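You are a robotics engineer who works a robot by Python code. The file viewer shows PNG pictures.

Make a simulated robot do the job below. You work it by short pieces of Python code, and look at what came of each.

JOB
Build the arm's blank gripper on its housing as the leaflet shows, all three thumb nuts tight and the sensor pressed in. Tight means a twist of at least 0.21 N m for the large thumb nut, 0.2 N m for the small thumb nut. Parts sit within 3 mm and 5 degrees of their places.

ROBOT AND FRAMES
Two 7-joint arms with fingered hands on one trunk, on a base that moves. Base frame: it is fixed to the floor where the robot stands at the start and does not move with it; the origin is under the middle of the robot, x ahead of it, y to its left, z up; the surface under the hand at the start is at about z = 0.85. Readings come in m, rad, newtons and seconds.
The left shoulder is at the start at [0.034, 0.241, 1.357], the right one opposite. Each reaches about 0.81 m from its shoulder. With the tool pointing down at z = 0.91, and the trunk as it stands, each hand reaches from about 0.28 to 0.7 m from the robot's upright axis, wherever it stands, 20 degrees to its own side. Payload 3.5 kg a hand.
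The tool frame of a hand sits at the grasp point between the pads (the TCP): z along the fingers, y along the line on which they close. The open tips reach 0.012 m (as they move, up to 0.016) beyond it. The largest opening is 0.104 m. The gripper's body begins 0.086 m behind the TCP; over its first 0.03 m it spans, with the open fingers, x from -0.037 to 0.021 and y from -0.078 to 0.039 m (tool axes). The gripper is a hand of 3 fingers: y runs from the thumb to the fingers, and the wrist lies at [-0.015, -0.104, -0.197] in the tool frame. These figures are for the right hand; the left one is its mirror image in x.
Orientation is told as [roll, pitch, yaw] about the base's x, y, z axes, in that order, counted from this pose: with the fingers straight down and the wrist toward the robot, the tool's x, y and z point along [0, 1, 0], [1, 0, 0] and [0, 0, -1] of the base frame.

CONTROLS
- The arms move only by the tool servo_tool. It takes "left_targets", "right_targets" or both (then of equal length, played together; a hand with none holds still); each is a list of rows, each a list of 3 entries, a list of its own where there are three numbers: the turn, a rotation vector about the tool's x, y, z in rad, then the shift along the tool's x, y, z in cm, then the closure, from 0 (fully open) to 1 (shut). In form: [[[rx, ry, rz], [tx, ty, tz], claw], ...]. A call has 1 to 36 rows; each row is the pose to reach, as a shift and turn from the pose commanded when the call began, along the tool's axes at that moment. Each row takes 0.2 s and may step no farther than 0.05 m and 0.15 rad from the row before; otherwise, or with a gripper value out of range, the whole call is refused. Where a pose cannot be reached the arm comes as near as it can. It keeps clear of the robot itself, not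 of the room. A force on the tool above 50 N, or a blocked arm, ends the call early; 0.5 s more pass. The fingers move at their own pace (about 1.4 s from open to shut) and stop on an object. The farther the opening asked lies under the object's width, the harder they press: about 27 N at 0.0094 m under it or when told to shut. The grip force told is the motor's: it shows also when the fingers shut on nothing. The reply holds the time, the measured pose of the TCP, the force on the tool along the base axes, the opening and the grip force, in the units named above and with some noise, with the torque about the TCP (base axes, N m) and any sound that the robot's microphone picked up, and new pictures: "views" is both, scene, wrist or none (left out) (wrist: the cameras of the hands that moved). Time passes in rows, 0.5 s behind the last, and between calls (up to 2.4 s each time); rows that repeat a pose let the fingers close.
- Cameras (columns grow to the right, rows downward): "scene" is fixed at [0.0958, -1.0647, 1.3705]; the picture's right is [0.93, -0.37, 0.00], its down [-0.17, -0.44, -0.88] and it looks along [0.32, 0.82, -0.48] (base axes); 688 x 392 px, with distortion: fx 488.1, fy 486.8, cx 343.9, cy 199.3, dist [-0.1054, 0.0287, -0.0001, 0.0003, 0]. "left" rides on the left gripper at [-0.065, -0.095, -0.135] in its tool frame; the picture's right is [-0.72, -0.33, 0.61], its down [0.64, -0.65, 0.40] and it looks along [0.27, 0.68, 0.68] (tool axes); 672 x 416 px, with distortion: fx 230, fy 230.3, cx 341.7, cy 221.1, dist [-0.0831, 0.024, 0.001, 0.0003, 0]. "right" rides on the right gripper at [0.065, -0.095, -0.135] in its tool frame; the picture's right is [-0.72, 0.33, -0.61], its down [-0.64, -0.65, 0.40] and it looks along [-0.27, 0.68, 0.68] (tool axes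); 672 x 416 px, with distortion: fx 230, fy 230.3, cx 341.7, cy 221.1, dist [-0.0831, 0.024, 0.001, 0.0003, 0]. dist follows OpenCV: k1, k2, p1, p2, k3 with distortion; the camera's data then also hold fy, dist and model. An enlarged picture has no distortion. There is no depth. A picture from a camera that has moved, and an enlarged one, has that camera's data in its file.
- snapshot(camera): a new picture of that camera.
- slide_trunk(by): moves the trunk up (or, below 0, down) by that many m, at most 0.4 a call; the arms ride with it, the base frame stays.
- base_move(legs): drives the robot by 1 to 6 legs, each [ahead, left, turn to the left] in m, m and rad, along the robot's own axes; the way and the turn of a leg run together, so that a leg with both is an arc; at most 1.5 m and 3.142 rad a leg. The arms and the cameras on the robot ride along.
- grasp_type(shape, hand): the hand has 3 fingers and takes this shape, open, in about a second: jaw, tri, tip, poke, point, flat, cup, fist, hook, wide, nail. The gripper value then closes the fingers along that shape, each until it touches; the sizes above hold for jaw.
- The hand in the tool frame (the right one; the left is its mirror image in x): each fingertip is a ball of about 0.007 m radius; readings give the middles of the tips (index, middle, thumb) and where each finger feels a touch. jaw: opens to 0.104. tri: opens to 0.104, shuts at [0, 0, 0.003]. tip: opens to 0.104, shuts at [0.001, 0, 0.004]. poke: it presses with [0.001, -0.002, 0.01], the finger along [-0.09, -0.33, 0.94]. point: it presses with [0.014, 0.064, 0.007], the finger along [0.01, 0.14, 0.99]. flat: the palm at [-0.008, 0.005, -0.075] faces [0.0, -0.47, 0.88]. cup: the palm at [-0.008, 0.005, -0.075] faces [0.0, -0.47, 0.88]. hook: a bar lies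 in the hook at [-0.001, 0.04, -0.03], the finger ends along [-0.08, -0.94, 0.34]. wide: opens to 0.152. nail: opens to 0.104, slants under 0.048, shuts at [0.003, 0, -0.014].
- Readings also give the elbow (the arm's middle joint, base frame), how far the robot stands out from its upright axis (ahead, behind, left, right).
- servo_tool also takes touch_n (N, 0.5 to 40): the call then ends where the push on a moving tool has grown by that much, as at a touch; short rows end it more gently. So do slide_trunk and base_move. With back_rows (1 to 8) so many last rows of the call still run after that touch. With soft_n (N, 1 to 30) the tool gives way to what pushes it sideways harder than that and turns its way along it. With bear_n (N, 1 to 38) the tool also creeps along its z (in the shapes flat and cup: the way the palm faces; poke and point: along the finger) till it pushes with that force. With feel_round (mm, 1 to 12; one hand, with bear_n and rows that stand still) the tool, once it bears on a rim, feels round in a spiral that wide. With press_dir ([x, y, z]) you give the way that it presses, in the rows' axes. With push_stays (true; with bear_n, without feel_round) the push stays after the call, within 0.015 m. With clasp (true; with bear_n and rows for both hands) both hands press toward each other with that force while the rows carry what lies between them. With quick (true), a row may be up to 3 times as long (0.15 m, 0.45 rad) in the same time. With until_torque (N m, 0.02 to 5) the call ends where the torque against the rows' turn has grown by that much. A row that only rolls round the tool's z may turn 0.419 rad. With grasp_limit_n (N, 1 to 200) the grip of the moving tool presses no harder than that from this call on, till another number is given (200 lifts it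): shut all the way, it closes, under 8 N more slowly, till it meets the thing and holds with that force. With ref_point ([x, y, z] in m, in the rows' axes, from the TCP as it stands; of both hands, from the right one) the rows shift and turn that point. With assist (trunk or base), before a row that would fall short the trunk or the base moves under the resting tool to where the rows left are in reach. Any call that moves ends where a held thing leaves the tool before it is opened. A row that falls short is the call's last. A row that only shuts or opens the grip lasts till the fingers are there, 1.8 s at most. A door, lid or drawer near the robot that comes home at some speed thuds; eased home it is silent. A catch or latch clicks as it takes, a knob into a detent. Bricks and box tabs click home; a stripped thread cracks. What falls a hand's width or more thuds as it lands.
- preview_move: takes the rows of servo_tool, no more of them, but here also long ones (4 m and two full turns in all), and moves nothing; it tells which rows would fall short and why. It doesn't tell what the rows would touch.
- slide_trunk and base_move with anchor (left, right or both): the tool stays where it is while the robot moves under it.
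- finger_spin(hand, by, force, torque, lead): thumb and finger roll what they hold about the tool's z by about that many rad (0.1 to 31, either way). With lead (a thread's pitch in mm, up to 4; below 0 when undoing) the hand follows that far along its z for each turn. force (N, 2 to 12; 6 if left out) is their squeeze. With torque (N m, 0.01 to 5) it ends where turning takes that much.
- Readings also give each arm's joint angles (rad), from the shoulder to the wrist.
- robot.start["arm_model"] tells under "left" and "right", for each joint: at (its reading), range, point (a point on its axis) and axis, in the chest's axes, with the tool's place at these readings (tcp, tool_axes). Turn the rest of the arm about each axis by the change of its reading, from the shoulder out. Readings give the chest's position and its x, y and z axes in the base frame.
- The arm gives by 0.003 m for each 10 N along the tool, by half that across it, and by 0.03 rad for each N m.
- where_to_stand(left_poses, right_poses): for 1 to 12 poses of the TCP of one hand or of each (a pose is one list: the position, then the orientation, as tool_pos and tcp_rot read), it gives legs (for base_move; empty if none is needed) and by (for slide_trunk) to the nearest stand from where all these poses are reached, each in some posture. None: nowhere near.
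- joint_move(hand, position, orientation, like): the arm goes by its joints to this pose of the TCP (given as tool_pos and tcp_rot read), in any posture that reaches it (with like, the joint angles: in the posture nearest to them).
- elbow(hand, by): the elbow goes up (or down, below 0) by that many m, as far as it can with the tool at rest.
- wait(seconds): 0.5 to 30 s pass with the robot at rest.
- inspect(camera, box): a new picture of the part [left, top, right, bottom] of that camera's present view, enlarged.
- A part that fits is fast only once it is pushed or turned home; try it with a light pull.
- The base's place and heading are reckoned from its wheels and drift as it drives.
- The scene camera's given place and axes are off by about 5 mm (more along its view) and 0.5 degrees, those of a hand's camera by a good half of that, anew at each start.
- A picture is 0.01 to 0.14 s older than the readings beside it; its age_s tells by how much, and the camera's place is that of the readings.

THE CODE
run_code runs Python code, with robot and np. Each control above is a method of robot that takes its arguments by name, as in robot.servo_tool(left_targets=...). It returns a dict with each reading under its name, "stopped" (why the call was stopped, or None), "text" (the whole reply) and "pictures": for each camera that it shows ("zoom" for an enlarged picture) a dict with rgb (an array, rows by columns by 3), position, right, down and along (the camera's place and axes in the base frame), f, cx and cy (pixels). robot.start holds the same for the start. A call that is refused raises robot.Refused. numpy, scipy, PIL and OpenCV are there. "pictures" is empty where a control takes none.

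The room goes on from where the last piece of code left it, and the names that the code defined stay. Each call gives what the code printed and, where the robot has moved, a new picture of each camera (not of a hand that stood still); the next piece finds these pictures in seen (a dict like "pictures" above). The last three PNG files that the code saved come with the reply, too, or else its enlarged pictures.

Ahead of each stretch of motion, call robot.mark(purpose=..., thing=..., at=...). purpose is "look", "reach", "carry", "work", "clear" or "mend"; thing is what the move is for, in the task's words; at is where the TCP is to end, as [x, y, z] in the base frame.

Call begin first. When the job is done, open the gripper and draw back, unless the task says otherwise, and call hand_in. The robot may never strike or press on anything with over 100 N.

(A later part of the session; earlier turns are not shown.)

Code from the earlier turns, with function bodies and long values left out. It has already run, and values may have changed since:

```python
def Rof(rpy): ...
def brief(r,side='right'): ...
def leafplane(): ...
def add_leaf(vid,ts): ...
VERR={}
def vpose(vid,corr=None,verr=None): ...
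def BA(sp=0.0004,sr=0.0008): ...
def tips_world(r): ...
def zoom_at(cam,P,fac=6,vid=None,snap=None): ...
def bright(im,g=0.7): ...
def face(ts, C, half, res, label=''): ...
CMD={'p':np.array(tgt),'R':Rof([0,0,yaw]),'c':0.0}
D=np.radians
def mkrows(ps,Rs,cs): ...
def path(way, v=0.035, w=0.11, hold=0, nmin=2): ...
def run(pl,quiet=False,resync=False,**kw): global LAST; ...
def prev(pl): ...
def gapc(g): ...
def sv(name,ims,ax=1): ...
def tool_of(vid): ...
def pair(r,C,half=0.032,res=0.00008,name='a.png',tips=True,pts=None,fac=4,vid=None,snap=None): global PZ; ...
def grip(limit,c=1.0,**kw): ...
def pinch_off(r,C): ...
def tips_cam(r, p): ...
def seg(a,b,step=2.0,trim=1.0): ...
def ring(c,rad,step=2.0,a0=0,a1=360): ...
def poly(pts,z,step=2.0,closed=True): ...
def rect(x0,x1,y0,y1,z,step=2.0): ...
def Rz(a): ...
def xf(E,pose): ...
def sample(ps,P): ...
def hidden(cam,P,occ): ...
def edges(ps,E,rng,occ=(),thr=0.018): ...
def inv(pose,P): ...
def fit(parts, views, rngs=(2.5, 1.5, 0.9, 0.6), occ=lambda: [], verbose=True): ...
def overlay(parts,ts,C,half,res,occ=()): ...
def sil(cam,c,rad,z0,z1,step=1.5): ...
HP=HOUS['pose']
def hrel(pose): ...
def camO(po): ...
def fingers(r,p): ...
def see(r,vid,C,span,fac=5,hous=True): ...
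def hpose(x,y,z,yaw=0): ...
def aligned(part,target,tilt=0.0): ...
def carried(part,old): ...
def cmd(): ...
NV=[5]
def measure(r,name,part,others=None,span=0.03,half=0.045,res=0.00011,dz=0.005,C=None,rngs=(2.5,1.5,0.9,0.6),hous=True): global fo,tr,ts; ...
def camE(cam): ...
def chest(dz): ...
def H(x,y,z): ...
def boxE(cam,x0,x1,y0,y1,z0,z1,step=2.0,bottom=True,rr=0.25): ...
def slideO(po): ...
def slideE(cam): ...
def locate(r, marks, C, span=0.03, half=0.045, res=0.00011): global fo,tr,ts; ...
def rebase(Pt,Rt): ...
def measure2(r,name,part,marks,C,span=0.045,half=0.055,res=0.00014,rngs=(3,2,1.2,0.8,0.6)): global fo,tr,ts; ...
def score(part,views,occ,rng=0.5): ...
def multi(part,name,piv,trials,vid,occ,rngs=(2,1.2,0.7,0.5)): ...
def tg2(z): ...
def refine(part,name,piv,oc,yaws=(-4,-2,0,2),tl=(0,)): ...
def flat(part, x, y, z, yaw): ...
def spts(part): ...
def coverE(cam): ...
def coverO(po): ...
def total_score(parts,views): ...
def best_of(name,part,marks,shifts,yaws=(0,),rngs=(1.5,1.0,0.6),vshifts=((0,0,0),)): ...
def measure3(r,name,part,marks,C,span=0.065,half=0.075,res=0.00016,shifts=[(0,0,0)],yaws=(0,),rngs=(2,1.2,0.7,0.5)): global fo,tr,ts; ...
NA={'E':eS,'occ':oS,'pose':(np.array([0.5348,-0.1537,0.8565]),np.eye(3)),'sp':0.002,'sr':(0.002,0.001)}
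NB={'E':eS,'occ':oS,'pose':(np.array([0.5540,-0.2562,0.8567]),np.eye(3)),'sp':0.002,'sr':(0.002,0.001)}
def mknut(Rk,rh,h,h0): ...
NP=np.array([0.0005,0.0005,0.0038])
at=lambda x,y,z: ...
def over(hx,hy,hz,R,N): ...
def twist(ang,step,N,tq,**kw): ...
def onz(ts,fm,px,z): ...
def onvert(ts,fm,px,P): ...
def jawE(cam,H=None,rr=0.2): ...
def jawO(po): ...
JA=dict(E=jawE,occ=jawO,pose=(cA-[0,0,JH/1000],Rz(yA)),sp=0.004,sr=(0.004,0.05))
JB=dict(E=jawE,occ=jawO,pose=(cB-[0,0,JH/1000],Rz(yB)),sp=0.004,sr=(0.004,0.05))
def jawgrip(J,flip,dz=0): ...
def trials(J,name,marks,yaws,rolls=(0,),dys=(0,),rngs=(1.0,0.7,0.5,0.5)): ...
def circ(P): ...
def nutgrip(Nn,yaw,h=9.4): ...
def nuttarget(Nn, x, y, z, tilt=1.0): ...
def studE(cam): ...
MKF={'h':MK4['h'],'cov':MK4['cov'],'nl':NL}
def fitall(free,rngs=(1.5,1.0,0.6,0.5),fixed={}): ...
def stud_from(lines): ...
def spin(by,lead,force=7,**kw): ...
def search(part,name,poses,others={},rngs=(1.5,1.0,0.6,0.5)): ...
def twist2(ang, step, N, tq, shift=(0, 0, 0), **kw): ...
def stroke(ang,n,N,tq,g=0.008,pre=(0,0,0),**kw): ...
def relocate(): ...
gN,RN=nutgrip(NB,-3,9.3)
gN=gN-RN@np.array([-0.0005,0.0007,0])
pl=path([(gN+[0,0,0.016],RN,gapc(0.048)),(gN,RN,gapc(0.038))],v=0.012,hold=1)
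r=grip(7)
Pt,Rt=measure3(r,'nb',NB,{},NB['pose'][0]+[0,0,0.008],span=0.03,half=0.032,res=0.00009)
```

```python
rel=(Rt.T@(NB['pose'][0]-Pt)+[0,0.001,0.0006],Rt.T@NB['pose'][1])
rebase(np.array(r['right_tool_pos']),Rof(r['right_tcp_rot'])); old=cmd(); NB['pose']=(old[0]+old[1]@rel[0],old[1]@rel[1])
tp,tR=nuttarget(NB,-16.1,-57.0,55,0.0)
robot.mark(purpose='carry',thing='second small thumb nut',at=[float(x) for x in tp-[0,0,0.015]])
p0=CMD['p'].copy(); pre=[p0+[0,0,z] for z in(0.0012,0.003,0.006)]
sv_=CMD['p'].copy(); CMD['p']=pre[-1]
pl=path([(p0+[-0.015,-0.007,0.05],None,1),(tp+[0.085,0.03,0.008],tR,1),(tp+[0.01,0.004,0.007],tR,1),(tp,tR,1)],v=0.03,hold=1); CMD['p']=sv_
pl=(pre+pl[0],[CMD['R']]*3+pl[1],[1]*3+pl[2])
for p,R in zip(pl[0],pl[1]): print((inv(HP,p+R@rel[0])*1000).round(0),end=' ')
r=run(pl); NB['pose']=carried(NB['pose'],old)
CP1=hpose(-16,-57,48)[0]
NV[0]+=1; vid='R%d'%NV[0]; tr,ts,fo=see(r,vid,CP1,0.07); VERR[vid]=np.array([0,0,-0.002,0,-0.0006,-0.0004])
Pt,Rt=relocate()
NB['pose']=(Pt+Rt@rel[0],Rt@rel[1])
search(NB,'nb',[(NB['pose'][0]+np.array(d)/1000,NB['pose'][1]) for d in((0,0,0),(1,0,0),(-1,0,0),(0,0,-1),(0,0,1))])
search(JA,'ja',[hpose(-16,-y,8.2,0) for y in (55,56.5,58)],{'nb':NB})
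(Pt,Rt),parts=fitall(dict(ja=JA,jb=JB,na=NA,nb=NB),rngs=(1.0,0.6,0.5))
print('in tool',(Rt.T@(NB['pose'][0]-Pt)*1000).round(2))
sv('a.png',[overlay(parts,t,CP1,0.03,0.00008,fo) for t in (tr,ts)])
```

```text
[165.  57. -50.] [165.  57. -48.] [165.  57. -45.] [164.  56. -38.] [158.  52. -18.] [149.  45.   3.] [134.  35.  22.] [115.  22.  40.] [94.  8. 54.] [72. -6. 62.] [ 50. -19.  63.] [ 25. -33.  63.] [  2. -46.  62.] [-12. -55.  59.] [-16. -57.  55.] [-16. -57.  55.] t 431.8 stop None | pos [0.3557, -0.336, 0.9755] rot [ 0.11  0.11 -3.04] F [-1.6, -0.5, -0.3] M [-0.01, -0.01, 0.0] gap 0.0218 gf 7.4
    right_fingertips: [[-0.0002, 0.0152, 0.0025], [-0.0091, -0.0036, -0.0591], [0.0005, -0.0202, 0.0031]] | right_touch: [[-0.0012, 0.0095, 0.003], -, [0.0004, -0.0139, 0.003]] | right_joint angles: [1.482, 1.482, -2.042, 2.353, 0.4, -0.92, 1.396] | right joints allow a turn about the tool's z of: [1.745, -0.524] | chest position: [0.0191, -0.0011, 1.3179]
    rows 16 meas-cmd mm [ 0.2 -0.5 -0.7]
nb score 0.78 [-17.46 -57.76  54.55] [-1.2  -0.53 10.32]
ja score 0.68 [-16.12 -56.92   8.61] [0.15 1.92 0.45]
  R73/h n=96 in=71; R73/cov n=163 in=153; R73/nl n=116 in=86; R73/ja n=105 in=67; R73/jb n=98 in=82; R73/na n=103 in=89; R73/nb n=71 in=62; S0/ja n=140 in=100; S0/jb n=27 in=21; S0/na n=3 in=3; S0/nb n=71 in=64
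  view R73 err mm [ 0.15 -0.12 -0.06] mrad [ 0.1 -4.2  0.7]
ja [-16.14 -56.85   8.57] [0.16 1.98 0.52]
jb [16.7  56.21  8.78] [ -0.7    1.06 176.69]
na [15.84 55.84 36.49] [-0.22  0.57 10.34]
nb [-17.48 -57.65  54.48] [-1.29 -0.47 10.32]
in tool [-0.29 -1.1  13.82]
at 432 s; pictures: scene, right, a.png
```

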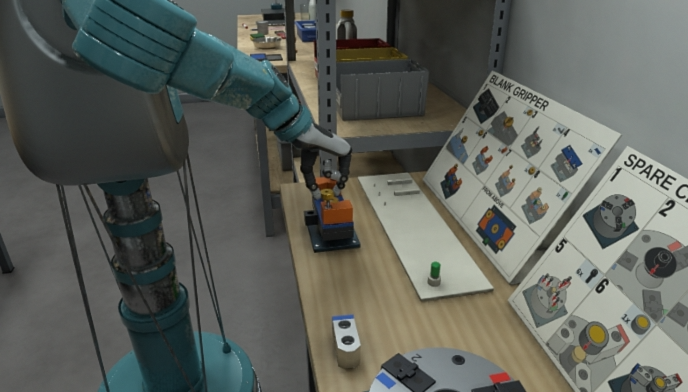

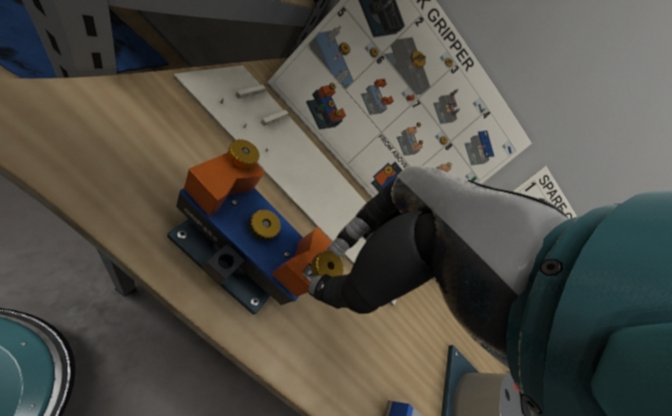

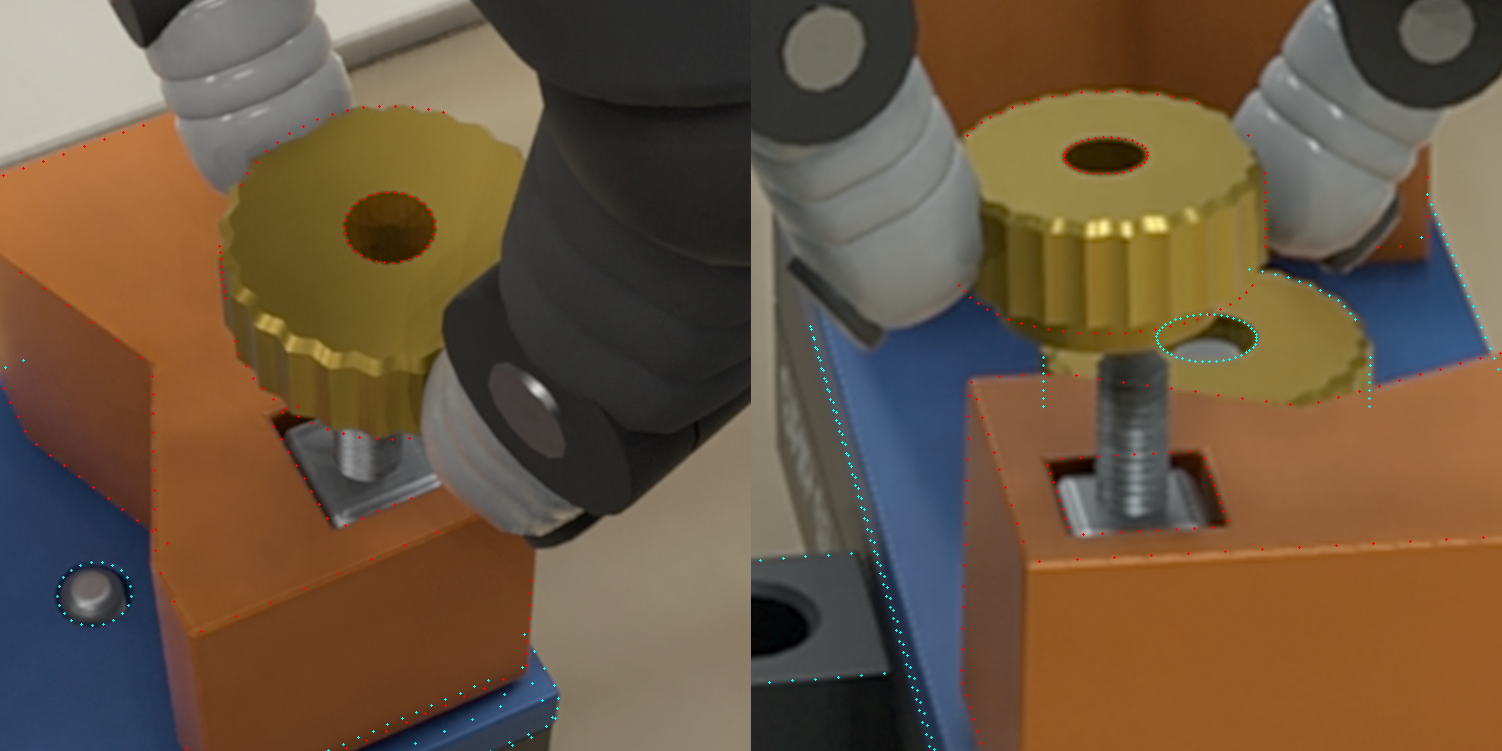

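```python
_,f1=face(tr,CP1,0.03,0.00008); _,f2=face(ts,CP1,0.03,0.00008)
print(stud_from([(tr,f1,(368,450),0),(ts,f2,(1133-751,400),0)]))
Cz=hpose(-15.8,-57,39)[0]
i1,g1=face(tr,Cz,0.012,0.00003); i2,g2=face(ts,Cz+[0,0,0.004],0.012,0.00003)
sv('a.png',[i1,i2])
```

```text
[-15.38 -56.64]
at 432 s; pictures: a.png
```

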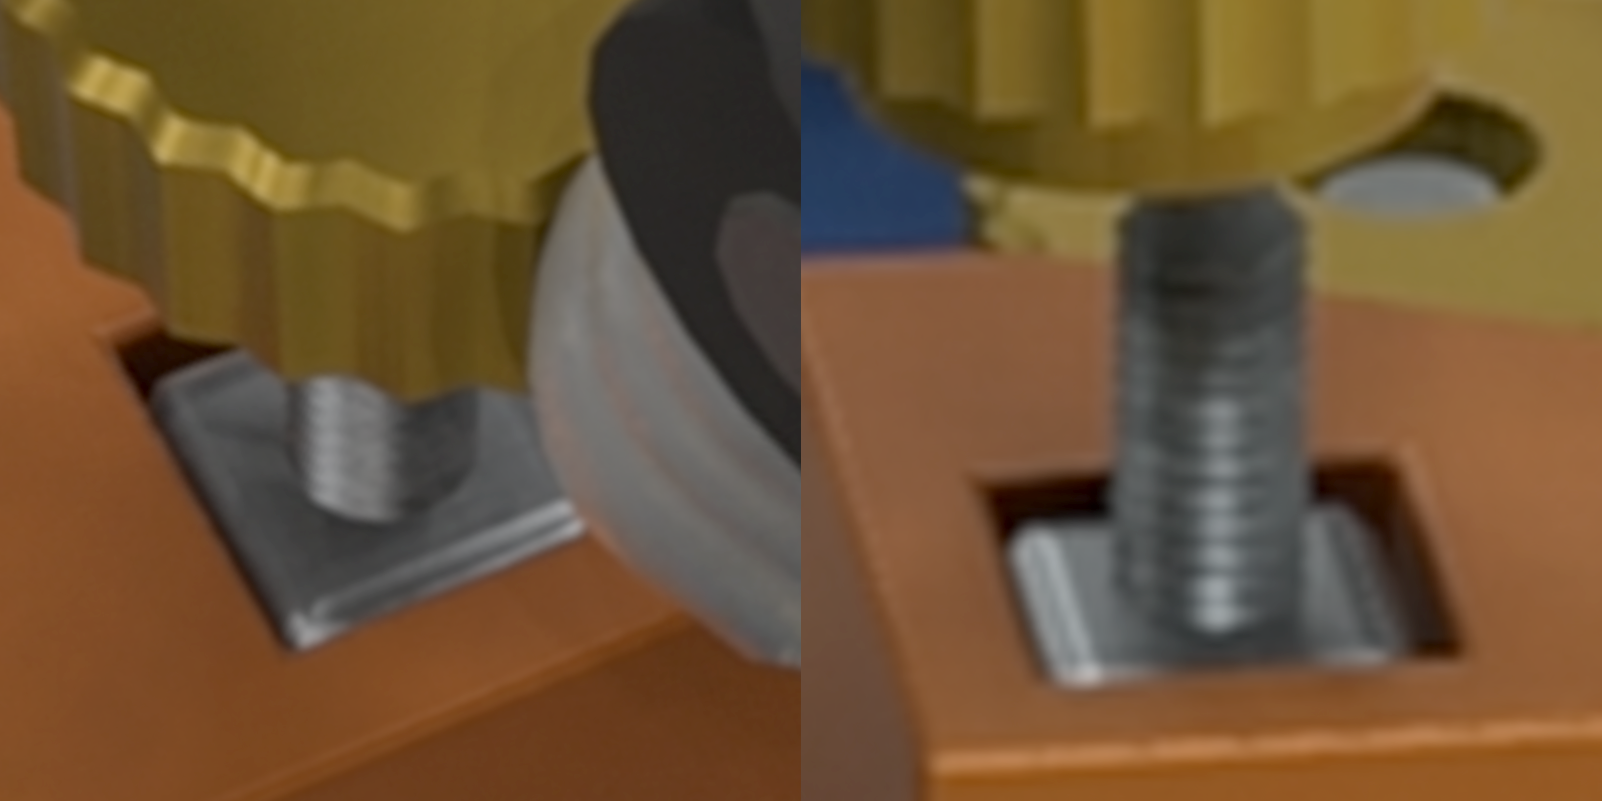

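```python
sx,sy=stud_from([(tr,g1,(382,420),0),(ts,g2,(1213-801,280),0)]); print(sx,sy)
rebase(Pt,Rt); old=cmd()
tp,tR=nuttarget(NB,sx,sy,52.0,0.7)
r=run(path([(tp,tR,1)],v=0.004,hold=1)); NB['pose']=carried(NB['pose'],old)
MK7=dict(MKF,ja=JA,jb=JB,na=NA)
Pt,Rt=measure3(r,'nb',NB,MK7,CP1,span=0.07,half=0.03,res=0.00008,shifts=[(0,0,0),(-1,0,0),(0,0,1)])
```

```text
-15.35 -56.61
t 432.5 stop None | pos [0.3574, -0.3363, 0.9726] rot [ 0.8   0.4  -2.92] F [0.3, -0.2, -0.5] M [-0.01, 0.0, -0.02] gap 0.0218 gf 7.5
    right_fingertips: [[-0.0002, 0.0152, 0.0025], [-0.0091, -0.0036, -0.0591], [0.0005, -0.0202, 0.0031]] | right_touch: [[-0.0012, 0.0101, 0.0031], -, [0.0018, -0.0142, 0.0031]] | right_joint angles: [1.48, 1.478, -2.042, 2.337, 0.412, -0.899, 1.393] | right joints allow a turn about the tool's z of: [1.92, -0.524] | chest position: [0.019, -0.0011, 1.3179]
    rows 3 meas-cmd mm [-1.2 -0.9 -0.1]
score 0.688 nb [-16.16 -57.53  51.95] [-0.47 -0.44 10.32] in tool [-0.09 -0.91 13.86] true-cmd [-1.13 -0.89 -0.01]
at 433 s; pictures: scene, a.png
```

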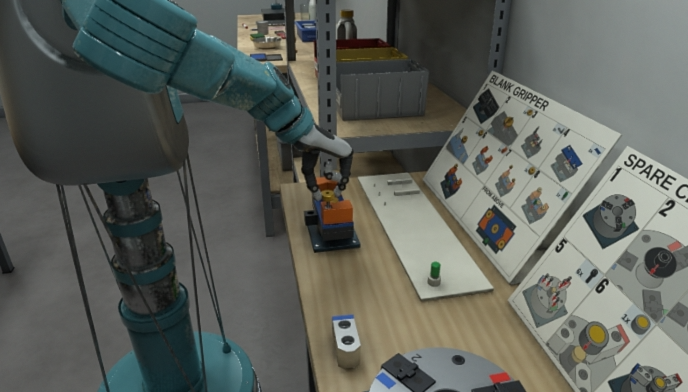

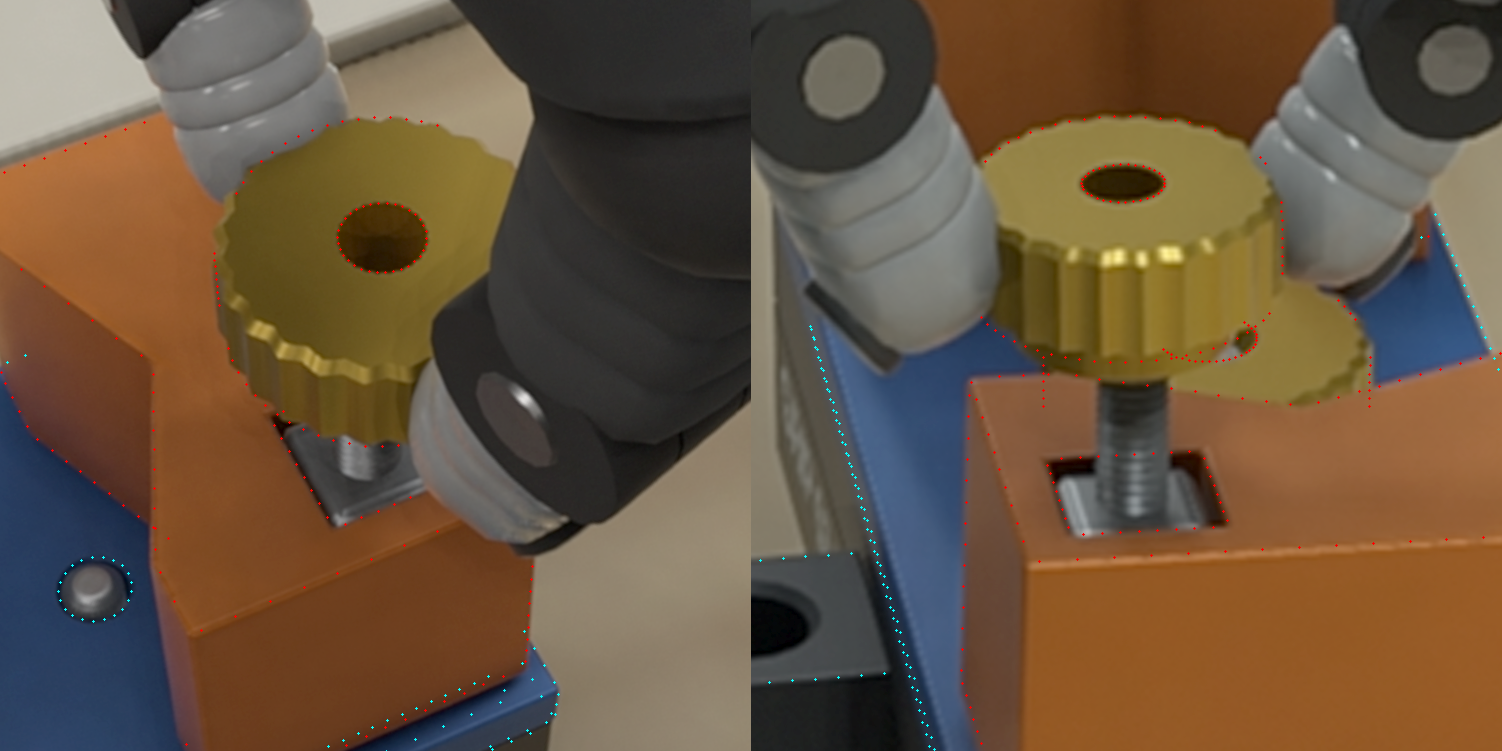

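```python
rebase(Pt,Rt); old=cmd()
P=[nuttarget(NB,sx,sy+0.1,z,0) for z in (51.9,51.2,50.4,49.5,48.5,47.3,46,44.7,43.5,42.5,41.5,40.5,39.5,38.5)]
r=run(([p for p,_ in P],[R for _,R in P],[1]*len(P)),touch_n=2.5); NB['pose']=carried(NB['pose'],old)
Pt,Rt=measure3(r,'nb',NB,MK7,CP1,span=0.07,half=0.03,res=0.00008,shifts=[(0,0,0),(0,0,-1.5),(0,0,1.5)])
print(hrel((Pt+Rt@NP,Rt)))
```

```text
t 436.1 stop stopped in row 14 (right hand): the force on the tool changed by as much as was asked; the commanded pose now lies on the row's line, as far along as the tool got | pos [0.3581, -0.3351, 0.9609] rot [ 0.8   0.52 -2.92] F [0.0, -0.6, 1.3] M [0.0, 0.03, 0.0] gap 0.0222 gf 6.9
    right_fingertips: [[-0.0002, 0.0152, 0.0025], [-0.0091, -0.0036, -0.0591], [0.0005, -0.0202, 0.0031]] | right_touch: [[-0.0017, 0.0102, 0.0029], -, [0.0023, -0.0142, 0.0034]] | right_joint angles: [1.447, 1.452, -2.049, 2.311, 0.365, -0.883, 1.435] | right joints allow a turn about the tool's z of: [1.92, -0.524] | chest position: [0.0188, -0.001, 1.3179] | stopped in row 14 (right hand): the force on the tool changed by as much as was asked; the commanded pose now lies on the row's line, as far along as the tool got
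    rows 14 meas-cmd mm [-0.4  0.4  1.7]
score 0.664 nb [-16.21 -56.91  40.51] [-1.36  1.16 10.37] in tool [-0.22 -1.4  13.26] true-cmd [-0.02 -0.5  -0.3 ]
(array([-14.34, -56.09,  49.97]), array([-179.6 ,   -0.9 ,   97.36]))
at 436 s; pictures: scene, right, a.png
```

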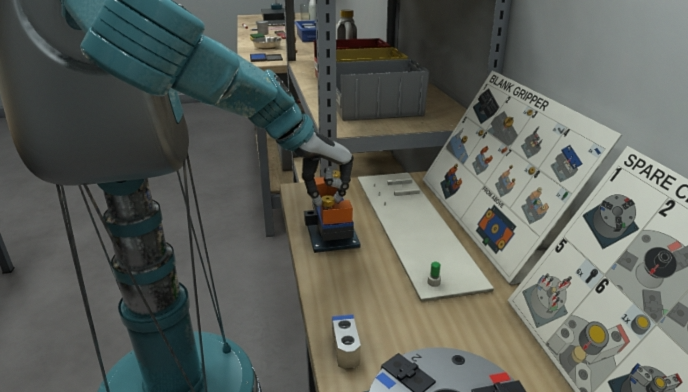

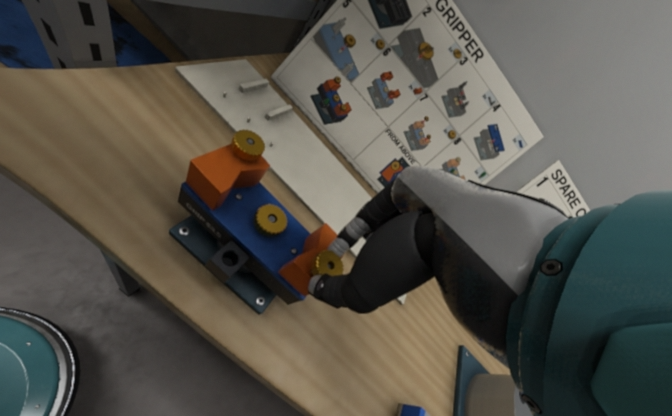

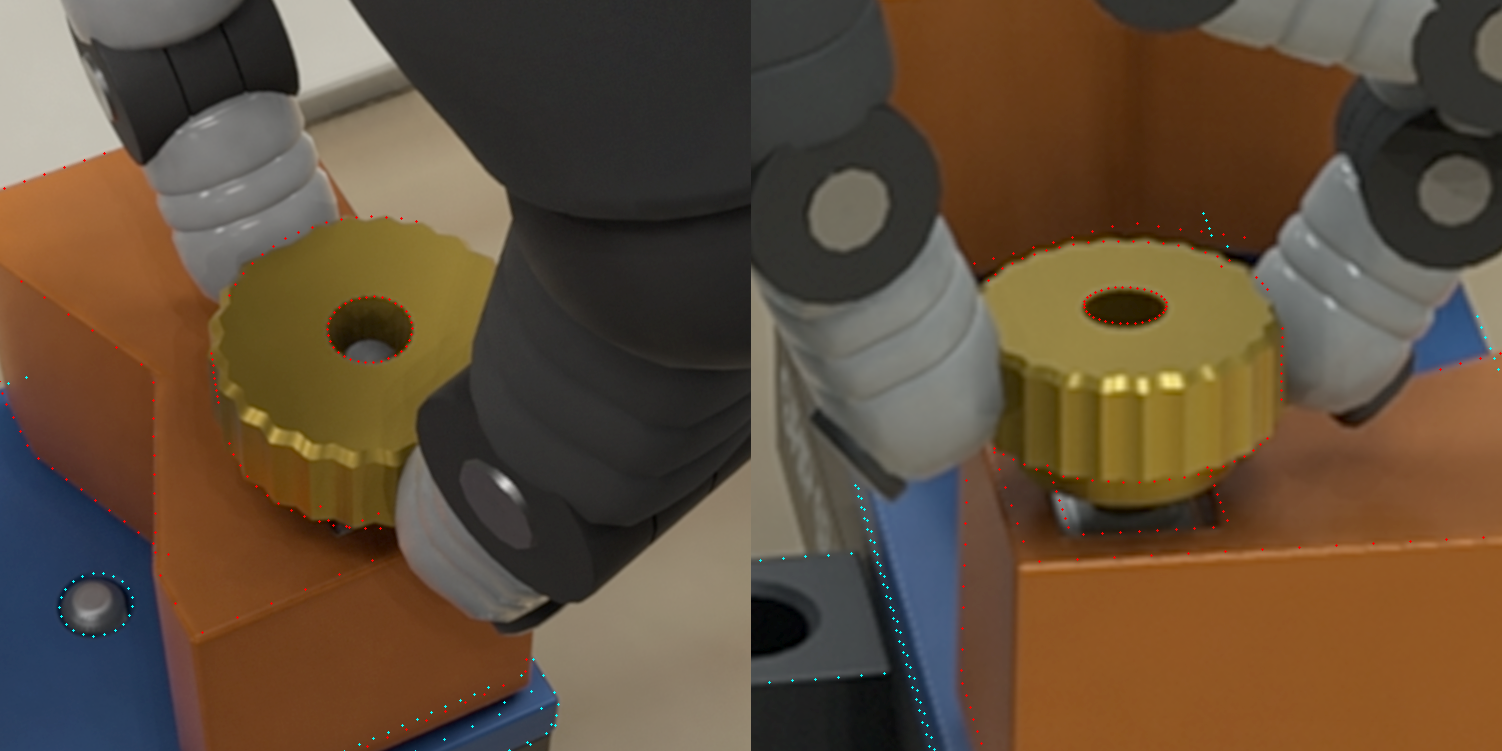

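```python
robot.mark(purpose='work',thing='second small thumb nut',at=[0.356,-0.3355,0.9575])
rebase(Pt,Rt); Rn=Rof([0,0,D(-3)])
tp=over(-15.9,-56.8,49.9,Rn,np.array([0,0.0008,0.0038]))
r=run(([tp],[Rn],[1]))
r=spin(21,0.9,force=7,torque=0.06)
NV[0]+=1; vid='R%d'%NV[0]; tr,ts,fo=see(r,vid,CP1,0.07); VERR[vid]=np.array([0,0,-0.002,0,-0.0006,-0.0004])
Pt,Rt=relocate()
search(NB,'nb',[(hpose(-16,-y,z)[0],Rz(0)) for y in (51,53,55,57,59) for z in(37,39)])
search(JA,'ja',[hpose(-16,-y,8.2,0) for y in (51,53,55,57,59)],{'nb':NB})
search(JB,'jb',[hpose(16,y,8.2,177) for y in (51,53,55,57,59)])
search(NA,'na',[(hpose(16,y,36.5)[0],Rz(0)) for y in (51,53,55,57,59)])
(Pt,Rt),parts=fitall(dict(ja=JA,jb=JB,na=NA,nb=NB),rngs=(1.0,0.6,0.5))
print(hrel((Pt+Rt@NP,Rt)))
sv('a.png',[overlay(parts,t,CP1,0.03,0.00008,fo) for t in (tr,ts)])
```

```text
t 436.5 stop None | pos [0.3573, -0.3356, 0.9617] rot [ 0.17  0.06 -3.04] F [0.5, 0.2, 1.0] M [-0.02, -0.02, -0.03] gap 0.0222 gf 7.0
    right_fingertips: [[-0.0002, 0.0152, 0.0025], [-0.0091, -0.0036, -0.0591], [0.0005, -0.0202, 0.0031]] | right_touch: [[-0.0011, 0.0106, 0.0032], -, [0.0015, -0.0146, 0.0029]] | right_joint angles: [1.44, 1.45, -2.051, 2.321, 0.342, -0.902, 1.447] | right joints allow a turn about the tool's z of: [1.745, -0.524] | chest position: [0.0191, -0.0011, 1.3179]
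    rows 1 meas-cmd mm [ 1.2 -0.1  1.2]
t 493.9 stop the twist at the wrist rose to the torque asked for | pos [0.3563, -0.3361, 0.9583] rot [ 0.11  0.17 -3.04] F [0.4, -0.3, -0.9] M [0.03, 0.03, 0.02] gap 0.0323 gf 0.1
right_fingertips: [[0.0007, 0.0194, 0.0027], [-0.008, -0.0027, -0.0508], [0.0002, -0.0239, 0.0018]] | fingers rolled: 20.124 | strokes: 29 | stopped: the twist at the wrist rose to the torque asked for
nb score 0.88 [-16.52 -58.7   36.58] [-1.65  1.77 10.32]
ja score 0.66 [-16.54 -58.02   8.49] [ 0.67  0.84 -1.37]
jb score 0.54 [15.17 55.94  8.66] [  0.29   0.33 177.66]
na score 0.92 [15.66 56.22 36.52] [-0.54 -0.41 10.34]
  R76/h n=103 in=88; R76/cov n=162 in=150; R76/nl n=112 in=80; R76/ja n=72 in=68; R76/jb n=125 in=100; R76/na n=103 in=90; R76/nb n=79 in=67; S0/ja n=88 in=66; S0/jb n=15 in=10; S0/na n=52 in=52; S0/nb n=90 in=77
  view R76 err mm [-0.43  0.82 -1.47] mrad [-1.8 -4.   1.1]
ja [-16.54 -57.95   8.42] [ 0.64  0.84 -1.35]
jb [15.15 55.9   8.68] [  0.28   0.39 177.7 ]
na [15.51 56.19 36.5 ] [-0.32 -0.34 10.34]
nb [-16.6  -58.65  36.52] [-1.92  2.13 10.31]
(array([-16.41, -56.64,  47.24]), array([179.97,  -0.31,  97.35]))
at 494 s; pictures: scene, right, a.png
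```

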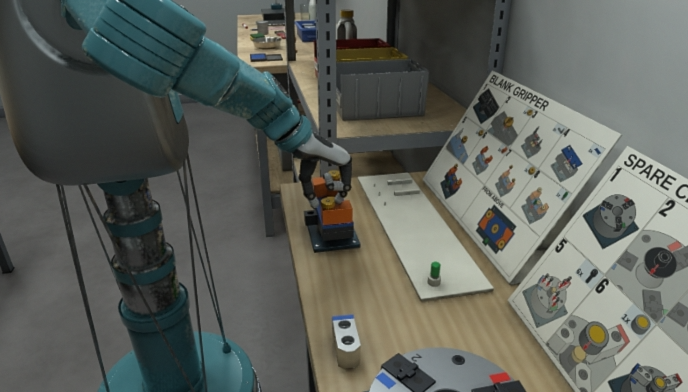

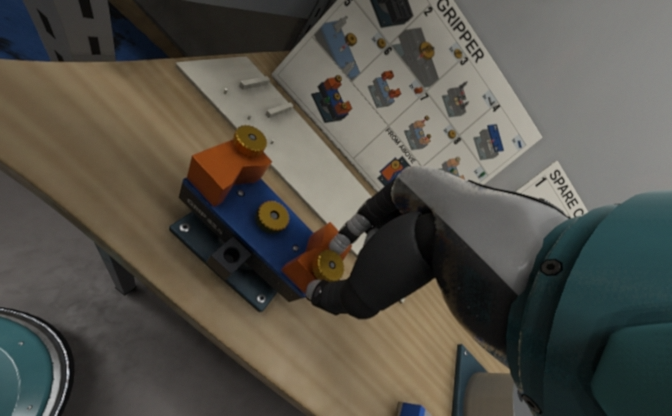

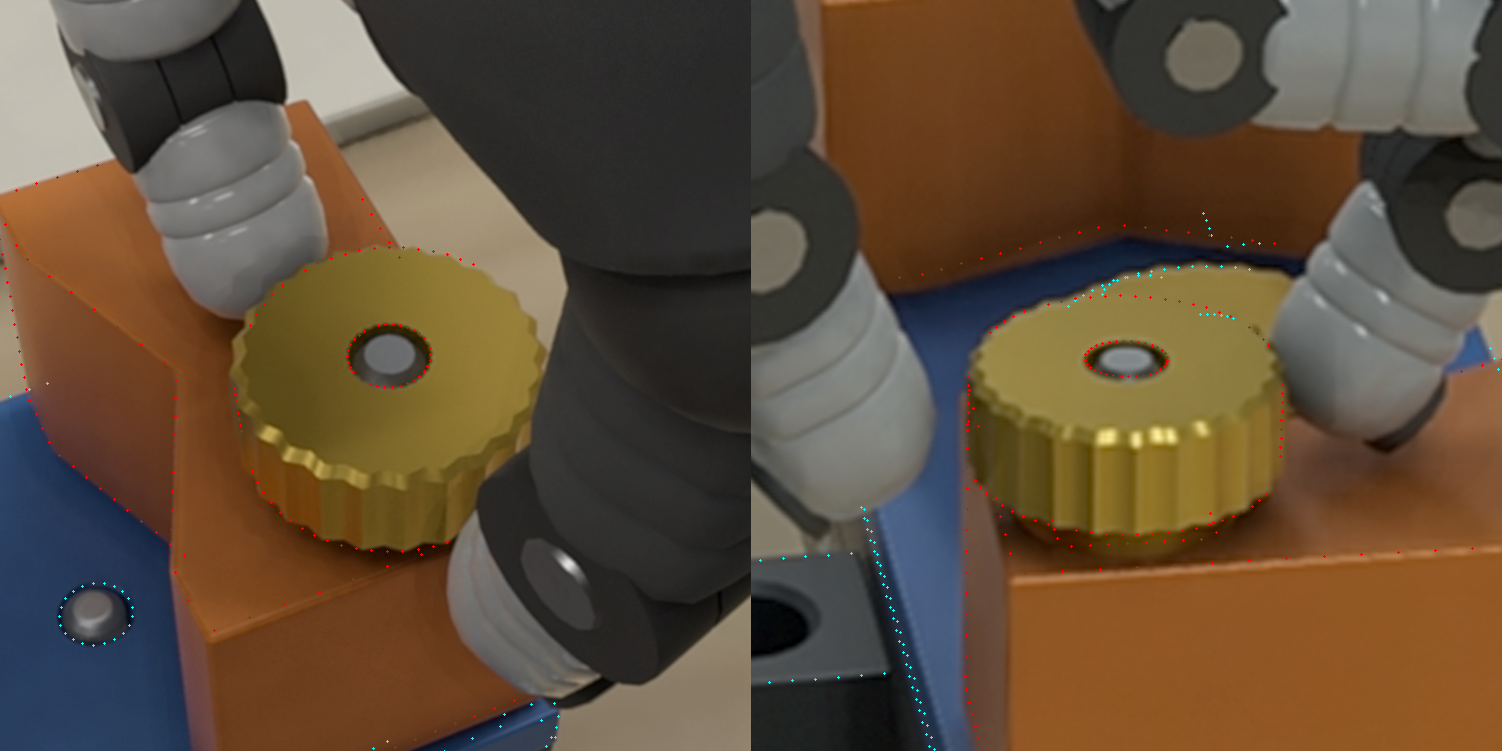

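```python
rebase(Pt,Rt); CMD['c']=gapc(0.0323)
Rg=Rof([0,0,D(14)]); NJ=np.array([-0.0006,0.0006,0.0038])
tgt=over(-16.4,-58.5,46.3,Rg,NJ)
robot.mark(purpose='work',thing='second small thumb nut',at=[float(x) for x in tgt])
pl=path([(tgt+[0,0,0.0055],Rg,gapc(0.045))],v=0.005,w=0.12); prev(pl); r=run(pl)
r=robot.grasp_type(shape='jaw',hand='right'); brief(r); CMD['c']=0
r=run(path([(tgt+[0,0,0.004],Rg,gapc(0.055)),(tgt,Rg,gapc(0.036))],v=0.01,hold=1),grasp_limit_n=22)
MK7=dict(MKF,ja=JA,jb=JB,na=NA)
Pt,Rt=measure3(r,'nb',NB,MK7,CP1,span=0.07,half=0.03,res=0.00008,shifts=[(0,0,0)])
print(hrel((Pt+Rt@NJ,Rt)))
```

```text
preview: every row is in reach | right fingertips at the last pose, as now bent (base frame): [[0.375, -0.33, 0.96], [0.356, -0.346, 1.014], [0.333, -0.342, 0.961]]
t 495.1 stop None | pos [0.3568, -0.3371, 0.9634] rot [-0.17  0.17 14.55] F [-0.8, -0.1, -0.2] M [0.0, 0.02, 0.0] gap 0.0414 gf 0.1
    right_fingertips: [[-0.0005, 0.0289, 0.0035], [-0.0085, -0.0033, -0.0472], [0.0002, -0.0302, 0.0028]] | right_joint angles: [1.468, 1.517, -2.044, 2.251, 0.532, -0.635, 0.997] | right joints allow a turn about the tool's z of: [2.094, -0.175] | chest position: [0.019, -0.0011, 1.3179]
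    rows 4 meas-cmd mm [ 1.4 -0.5  1. ]
t 496.0 stop None | pos [0.3569, -0.3372, 0.9636] rot [-0.11  0.23 14.38] F [-0.2, 0.9, 0.8] M [-0.02, 0.01, -0.01] gap 0.0963 gf 0.1
t 503.7 stop None | pos [0.3554, -0.3354, 0.9569] rot [-0.11  0.23 14.38] F [0.5, -0.8, -0.4] M [-0.01, 0.02, 0.07] gap 0.0357 gf 0.2
    right_fingertips: [[0.0064, 0.024, 0.0038], [-0.0107, 0.0245, 0.0032], [0.0002, -0.024, 0.0031]] | right_joint angles: [1.454, 1.508, -2.049, 2.243, 0.503, -0.627, 1.025] | right joints allow a turn about the tool's z of: [2.094, -0.175] | chest position: [0.019, -0.0011, 1.3179]
    rows 7 meas-cmd mm [-0.   1.2 -0. ]
score 0.691 nb [-16.14 -58.43  36.49] [-1.01  0.23 10.32] in tool [-0.54  0.32 13.61] true-cmd [0.55 0.03 0.  ]
(array([-15.85, -58.38,  46.31]), array([-1.7997e+02, -6.0000e-02,  1.1470e+02]))
at 504 s; pictures: scene, right, a.png
```

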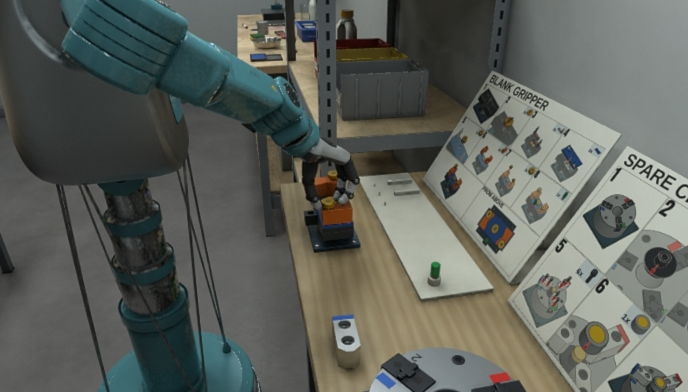

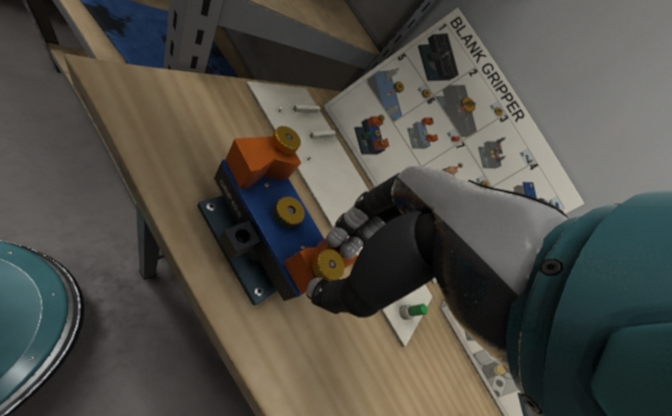

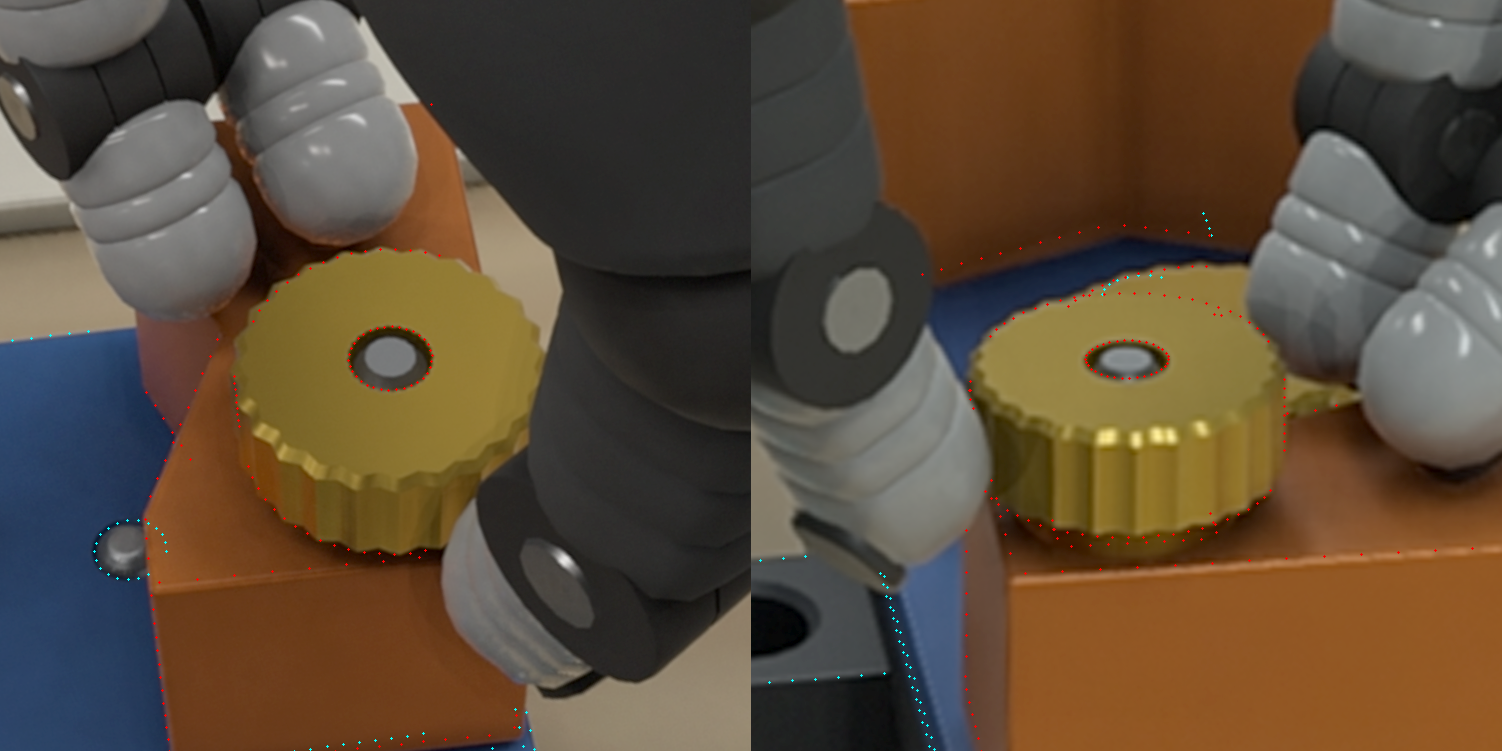

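```python
r=stroke(1.32,11,np.array([-0.0006,0.0006,0.0038]),0.26)
pair(r,hpose(-16,-58,45)[0],half=0.03,res=0.00009)
```

```text
t 508.6 stop None | pos [0.3629, -0.3346, 0.9604] rot [  0.29  -0.52 -61.59] F [10.4, -2.4, 3.7] M [-0.01, -0.05, 0.04] gap 0.0089 gf 1.6
    right_fingertips: [[0.0062, 0.0075, 0.0036], [-0.0109, 0.0143, 0.0044], [0.009, 0.0006, -0.0012]] | right_touch: [-, [-0.0098, 0.0095, 0.0036], [0.0042, -0.0008, 0.0003]] | right_joint angles: [1.316, 1.066, -1.859, 2.243, 0.628, -1.721, 2.4] | right joints allow a turn about the tool's z of: [0.873, -1.571] | chest position: [0.0211, -0.0007, 1.3211]
    rows 14 meas-cmd mm [6.5 1.7 3.5]
at 509 s; pictures: scene, right, a.png
```

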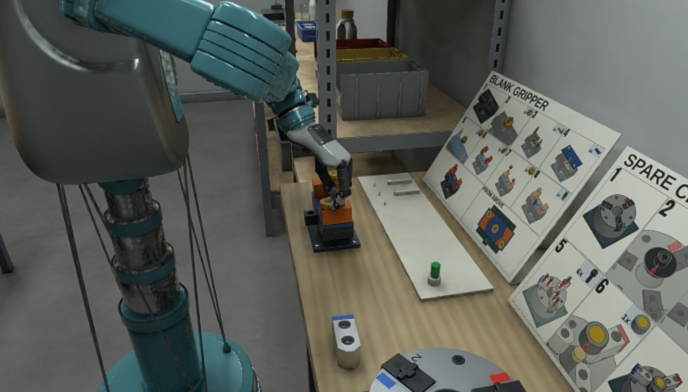

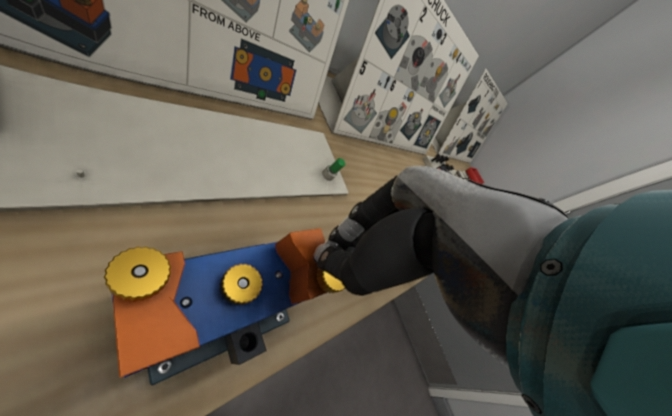

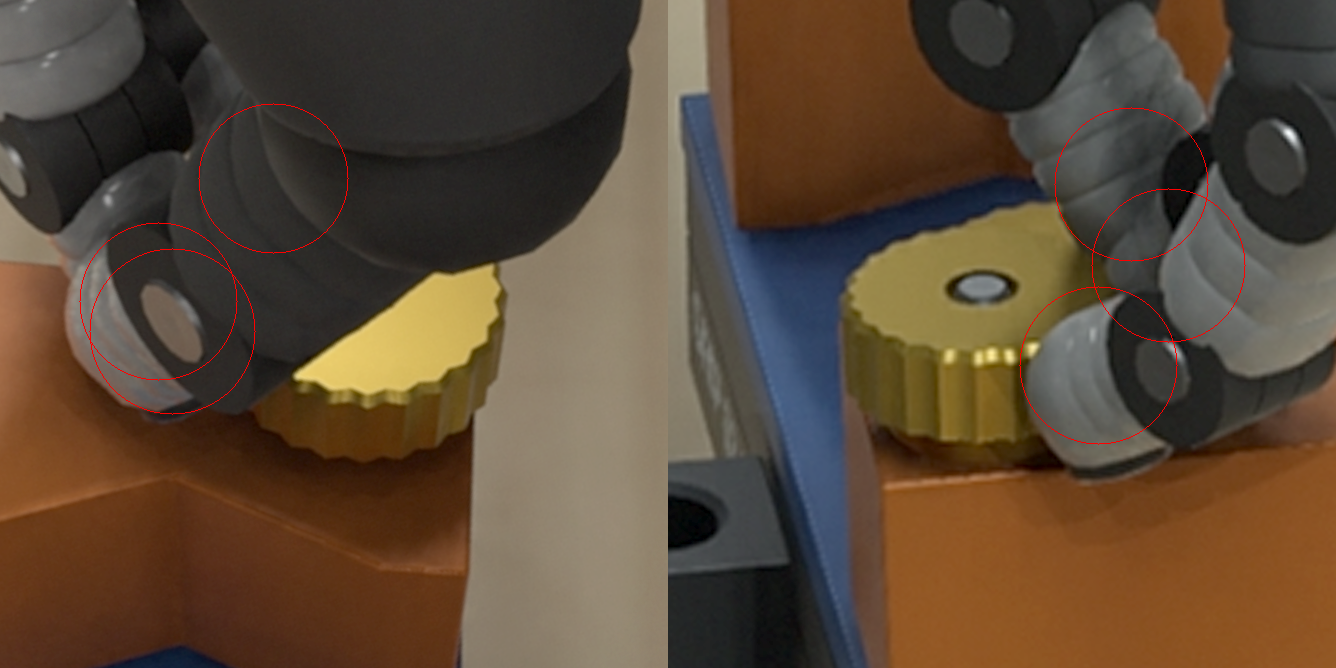

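```python
Rg=Rof([0,0,D(5)]); NJ=np.array([0.0006,0.0006,0.0038])
robot.mark(purpose='mend',thing='second small thumb nut',at=[float(x) for x in over(-16.2,-58.4,46.0,Rg,NJ)])
p0,R0=cmd(); p1=p0+R0@np.array([0.005,0,-0.0015])
r=run(([p1,p1,p1],[R0]*3,[gapc(0.025),gapc(0.04),gapc(0.04)]))
NV[0]+=1; vid='R%d'%NV[0]; tr,ts,fo=see(r,vid,CP1,0.07); VERR[vid]=np.array([0,0,-0.002,0,-0.0006,-0.0004])
Pt,Rt=relocate()
search(NB,'nb',[(hpose(-16,-y,36.5)[0],Rz(0)) for y in (53,55,57,59)])
print('nut in tool',(Rt.T@(NB['pose'][0]-Pt)*1000).round(1))
sv('a.png',[overlay(dict(MKF,nb=NB),t,CP1,0.04,0.0001,fo) for t in (tr,ts)])
```

```text
t 510.1 stop None | pos [0.3621, -0.3325, 0.9594] rot [ -0.46   0.11 -61.42] F [-0.4, 0.1, -0.2] M [0.02, -0.01, 0.02] gap 0.0409 gf 0.0
    right_mean force: [-0.05, 0.4, 0.26] | right_fingertips: [[0.0065, 0.0271, 0.0035], [-0.0106, 0.0277, 0.0038], [-0.0008, -0.028, 0.0026]] | right_joint angles: [1.314, 1.056, -1.855, 2.236, 0.644, -1.724, 2.393] | right joints allow a turn about the tool's z of: [0.873, -1.571] | chest position: [0.0196, -0.0005, 1.3194]
    rows 3 meas-cmd mm [1.3 1.4 1. ]
nb score 0.85 [-15.37 -58.08  36.34] [ 0.04  2.47 10.35]
nut in tool [-6.7  1.7 14.6]
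at 510 s; pictures: scene, right, a.png
```

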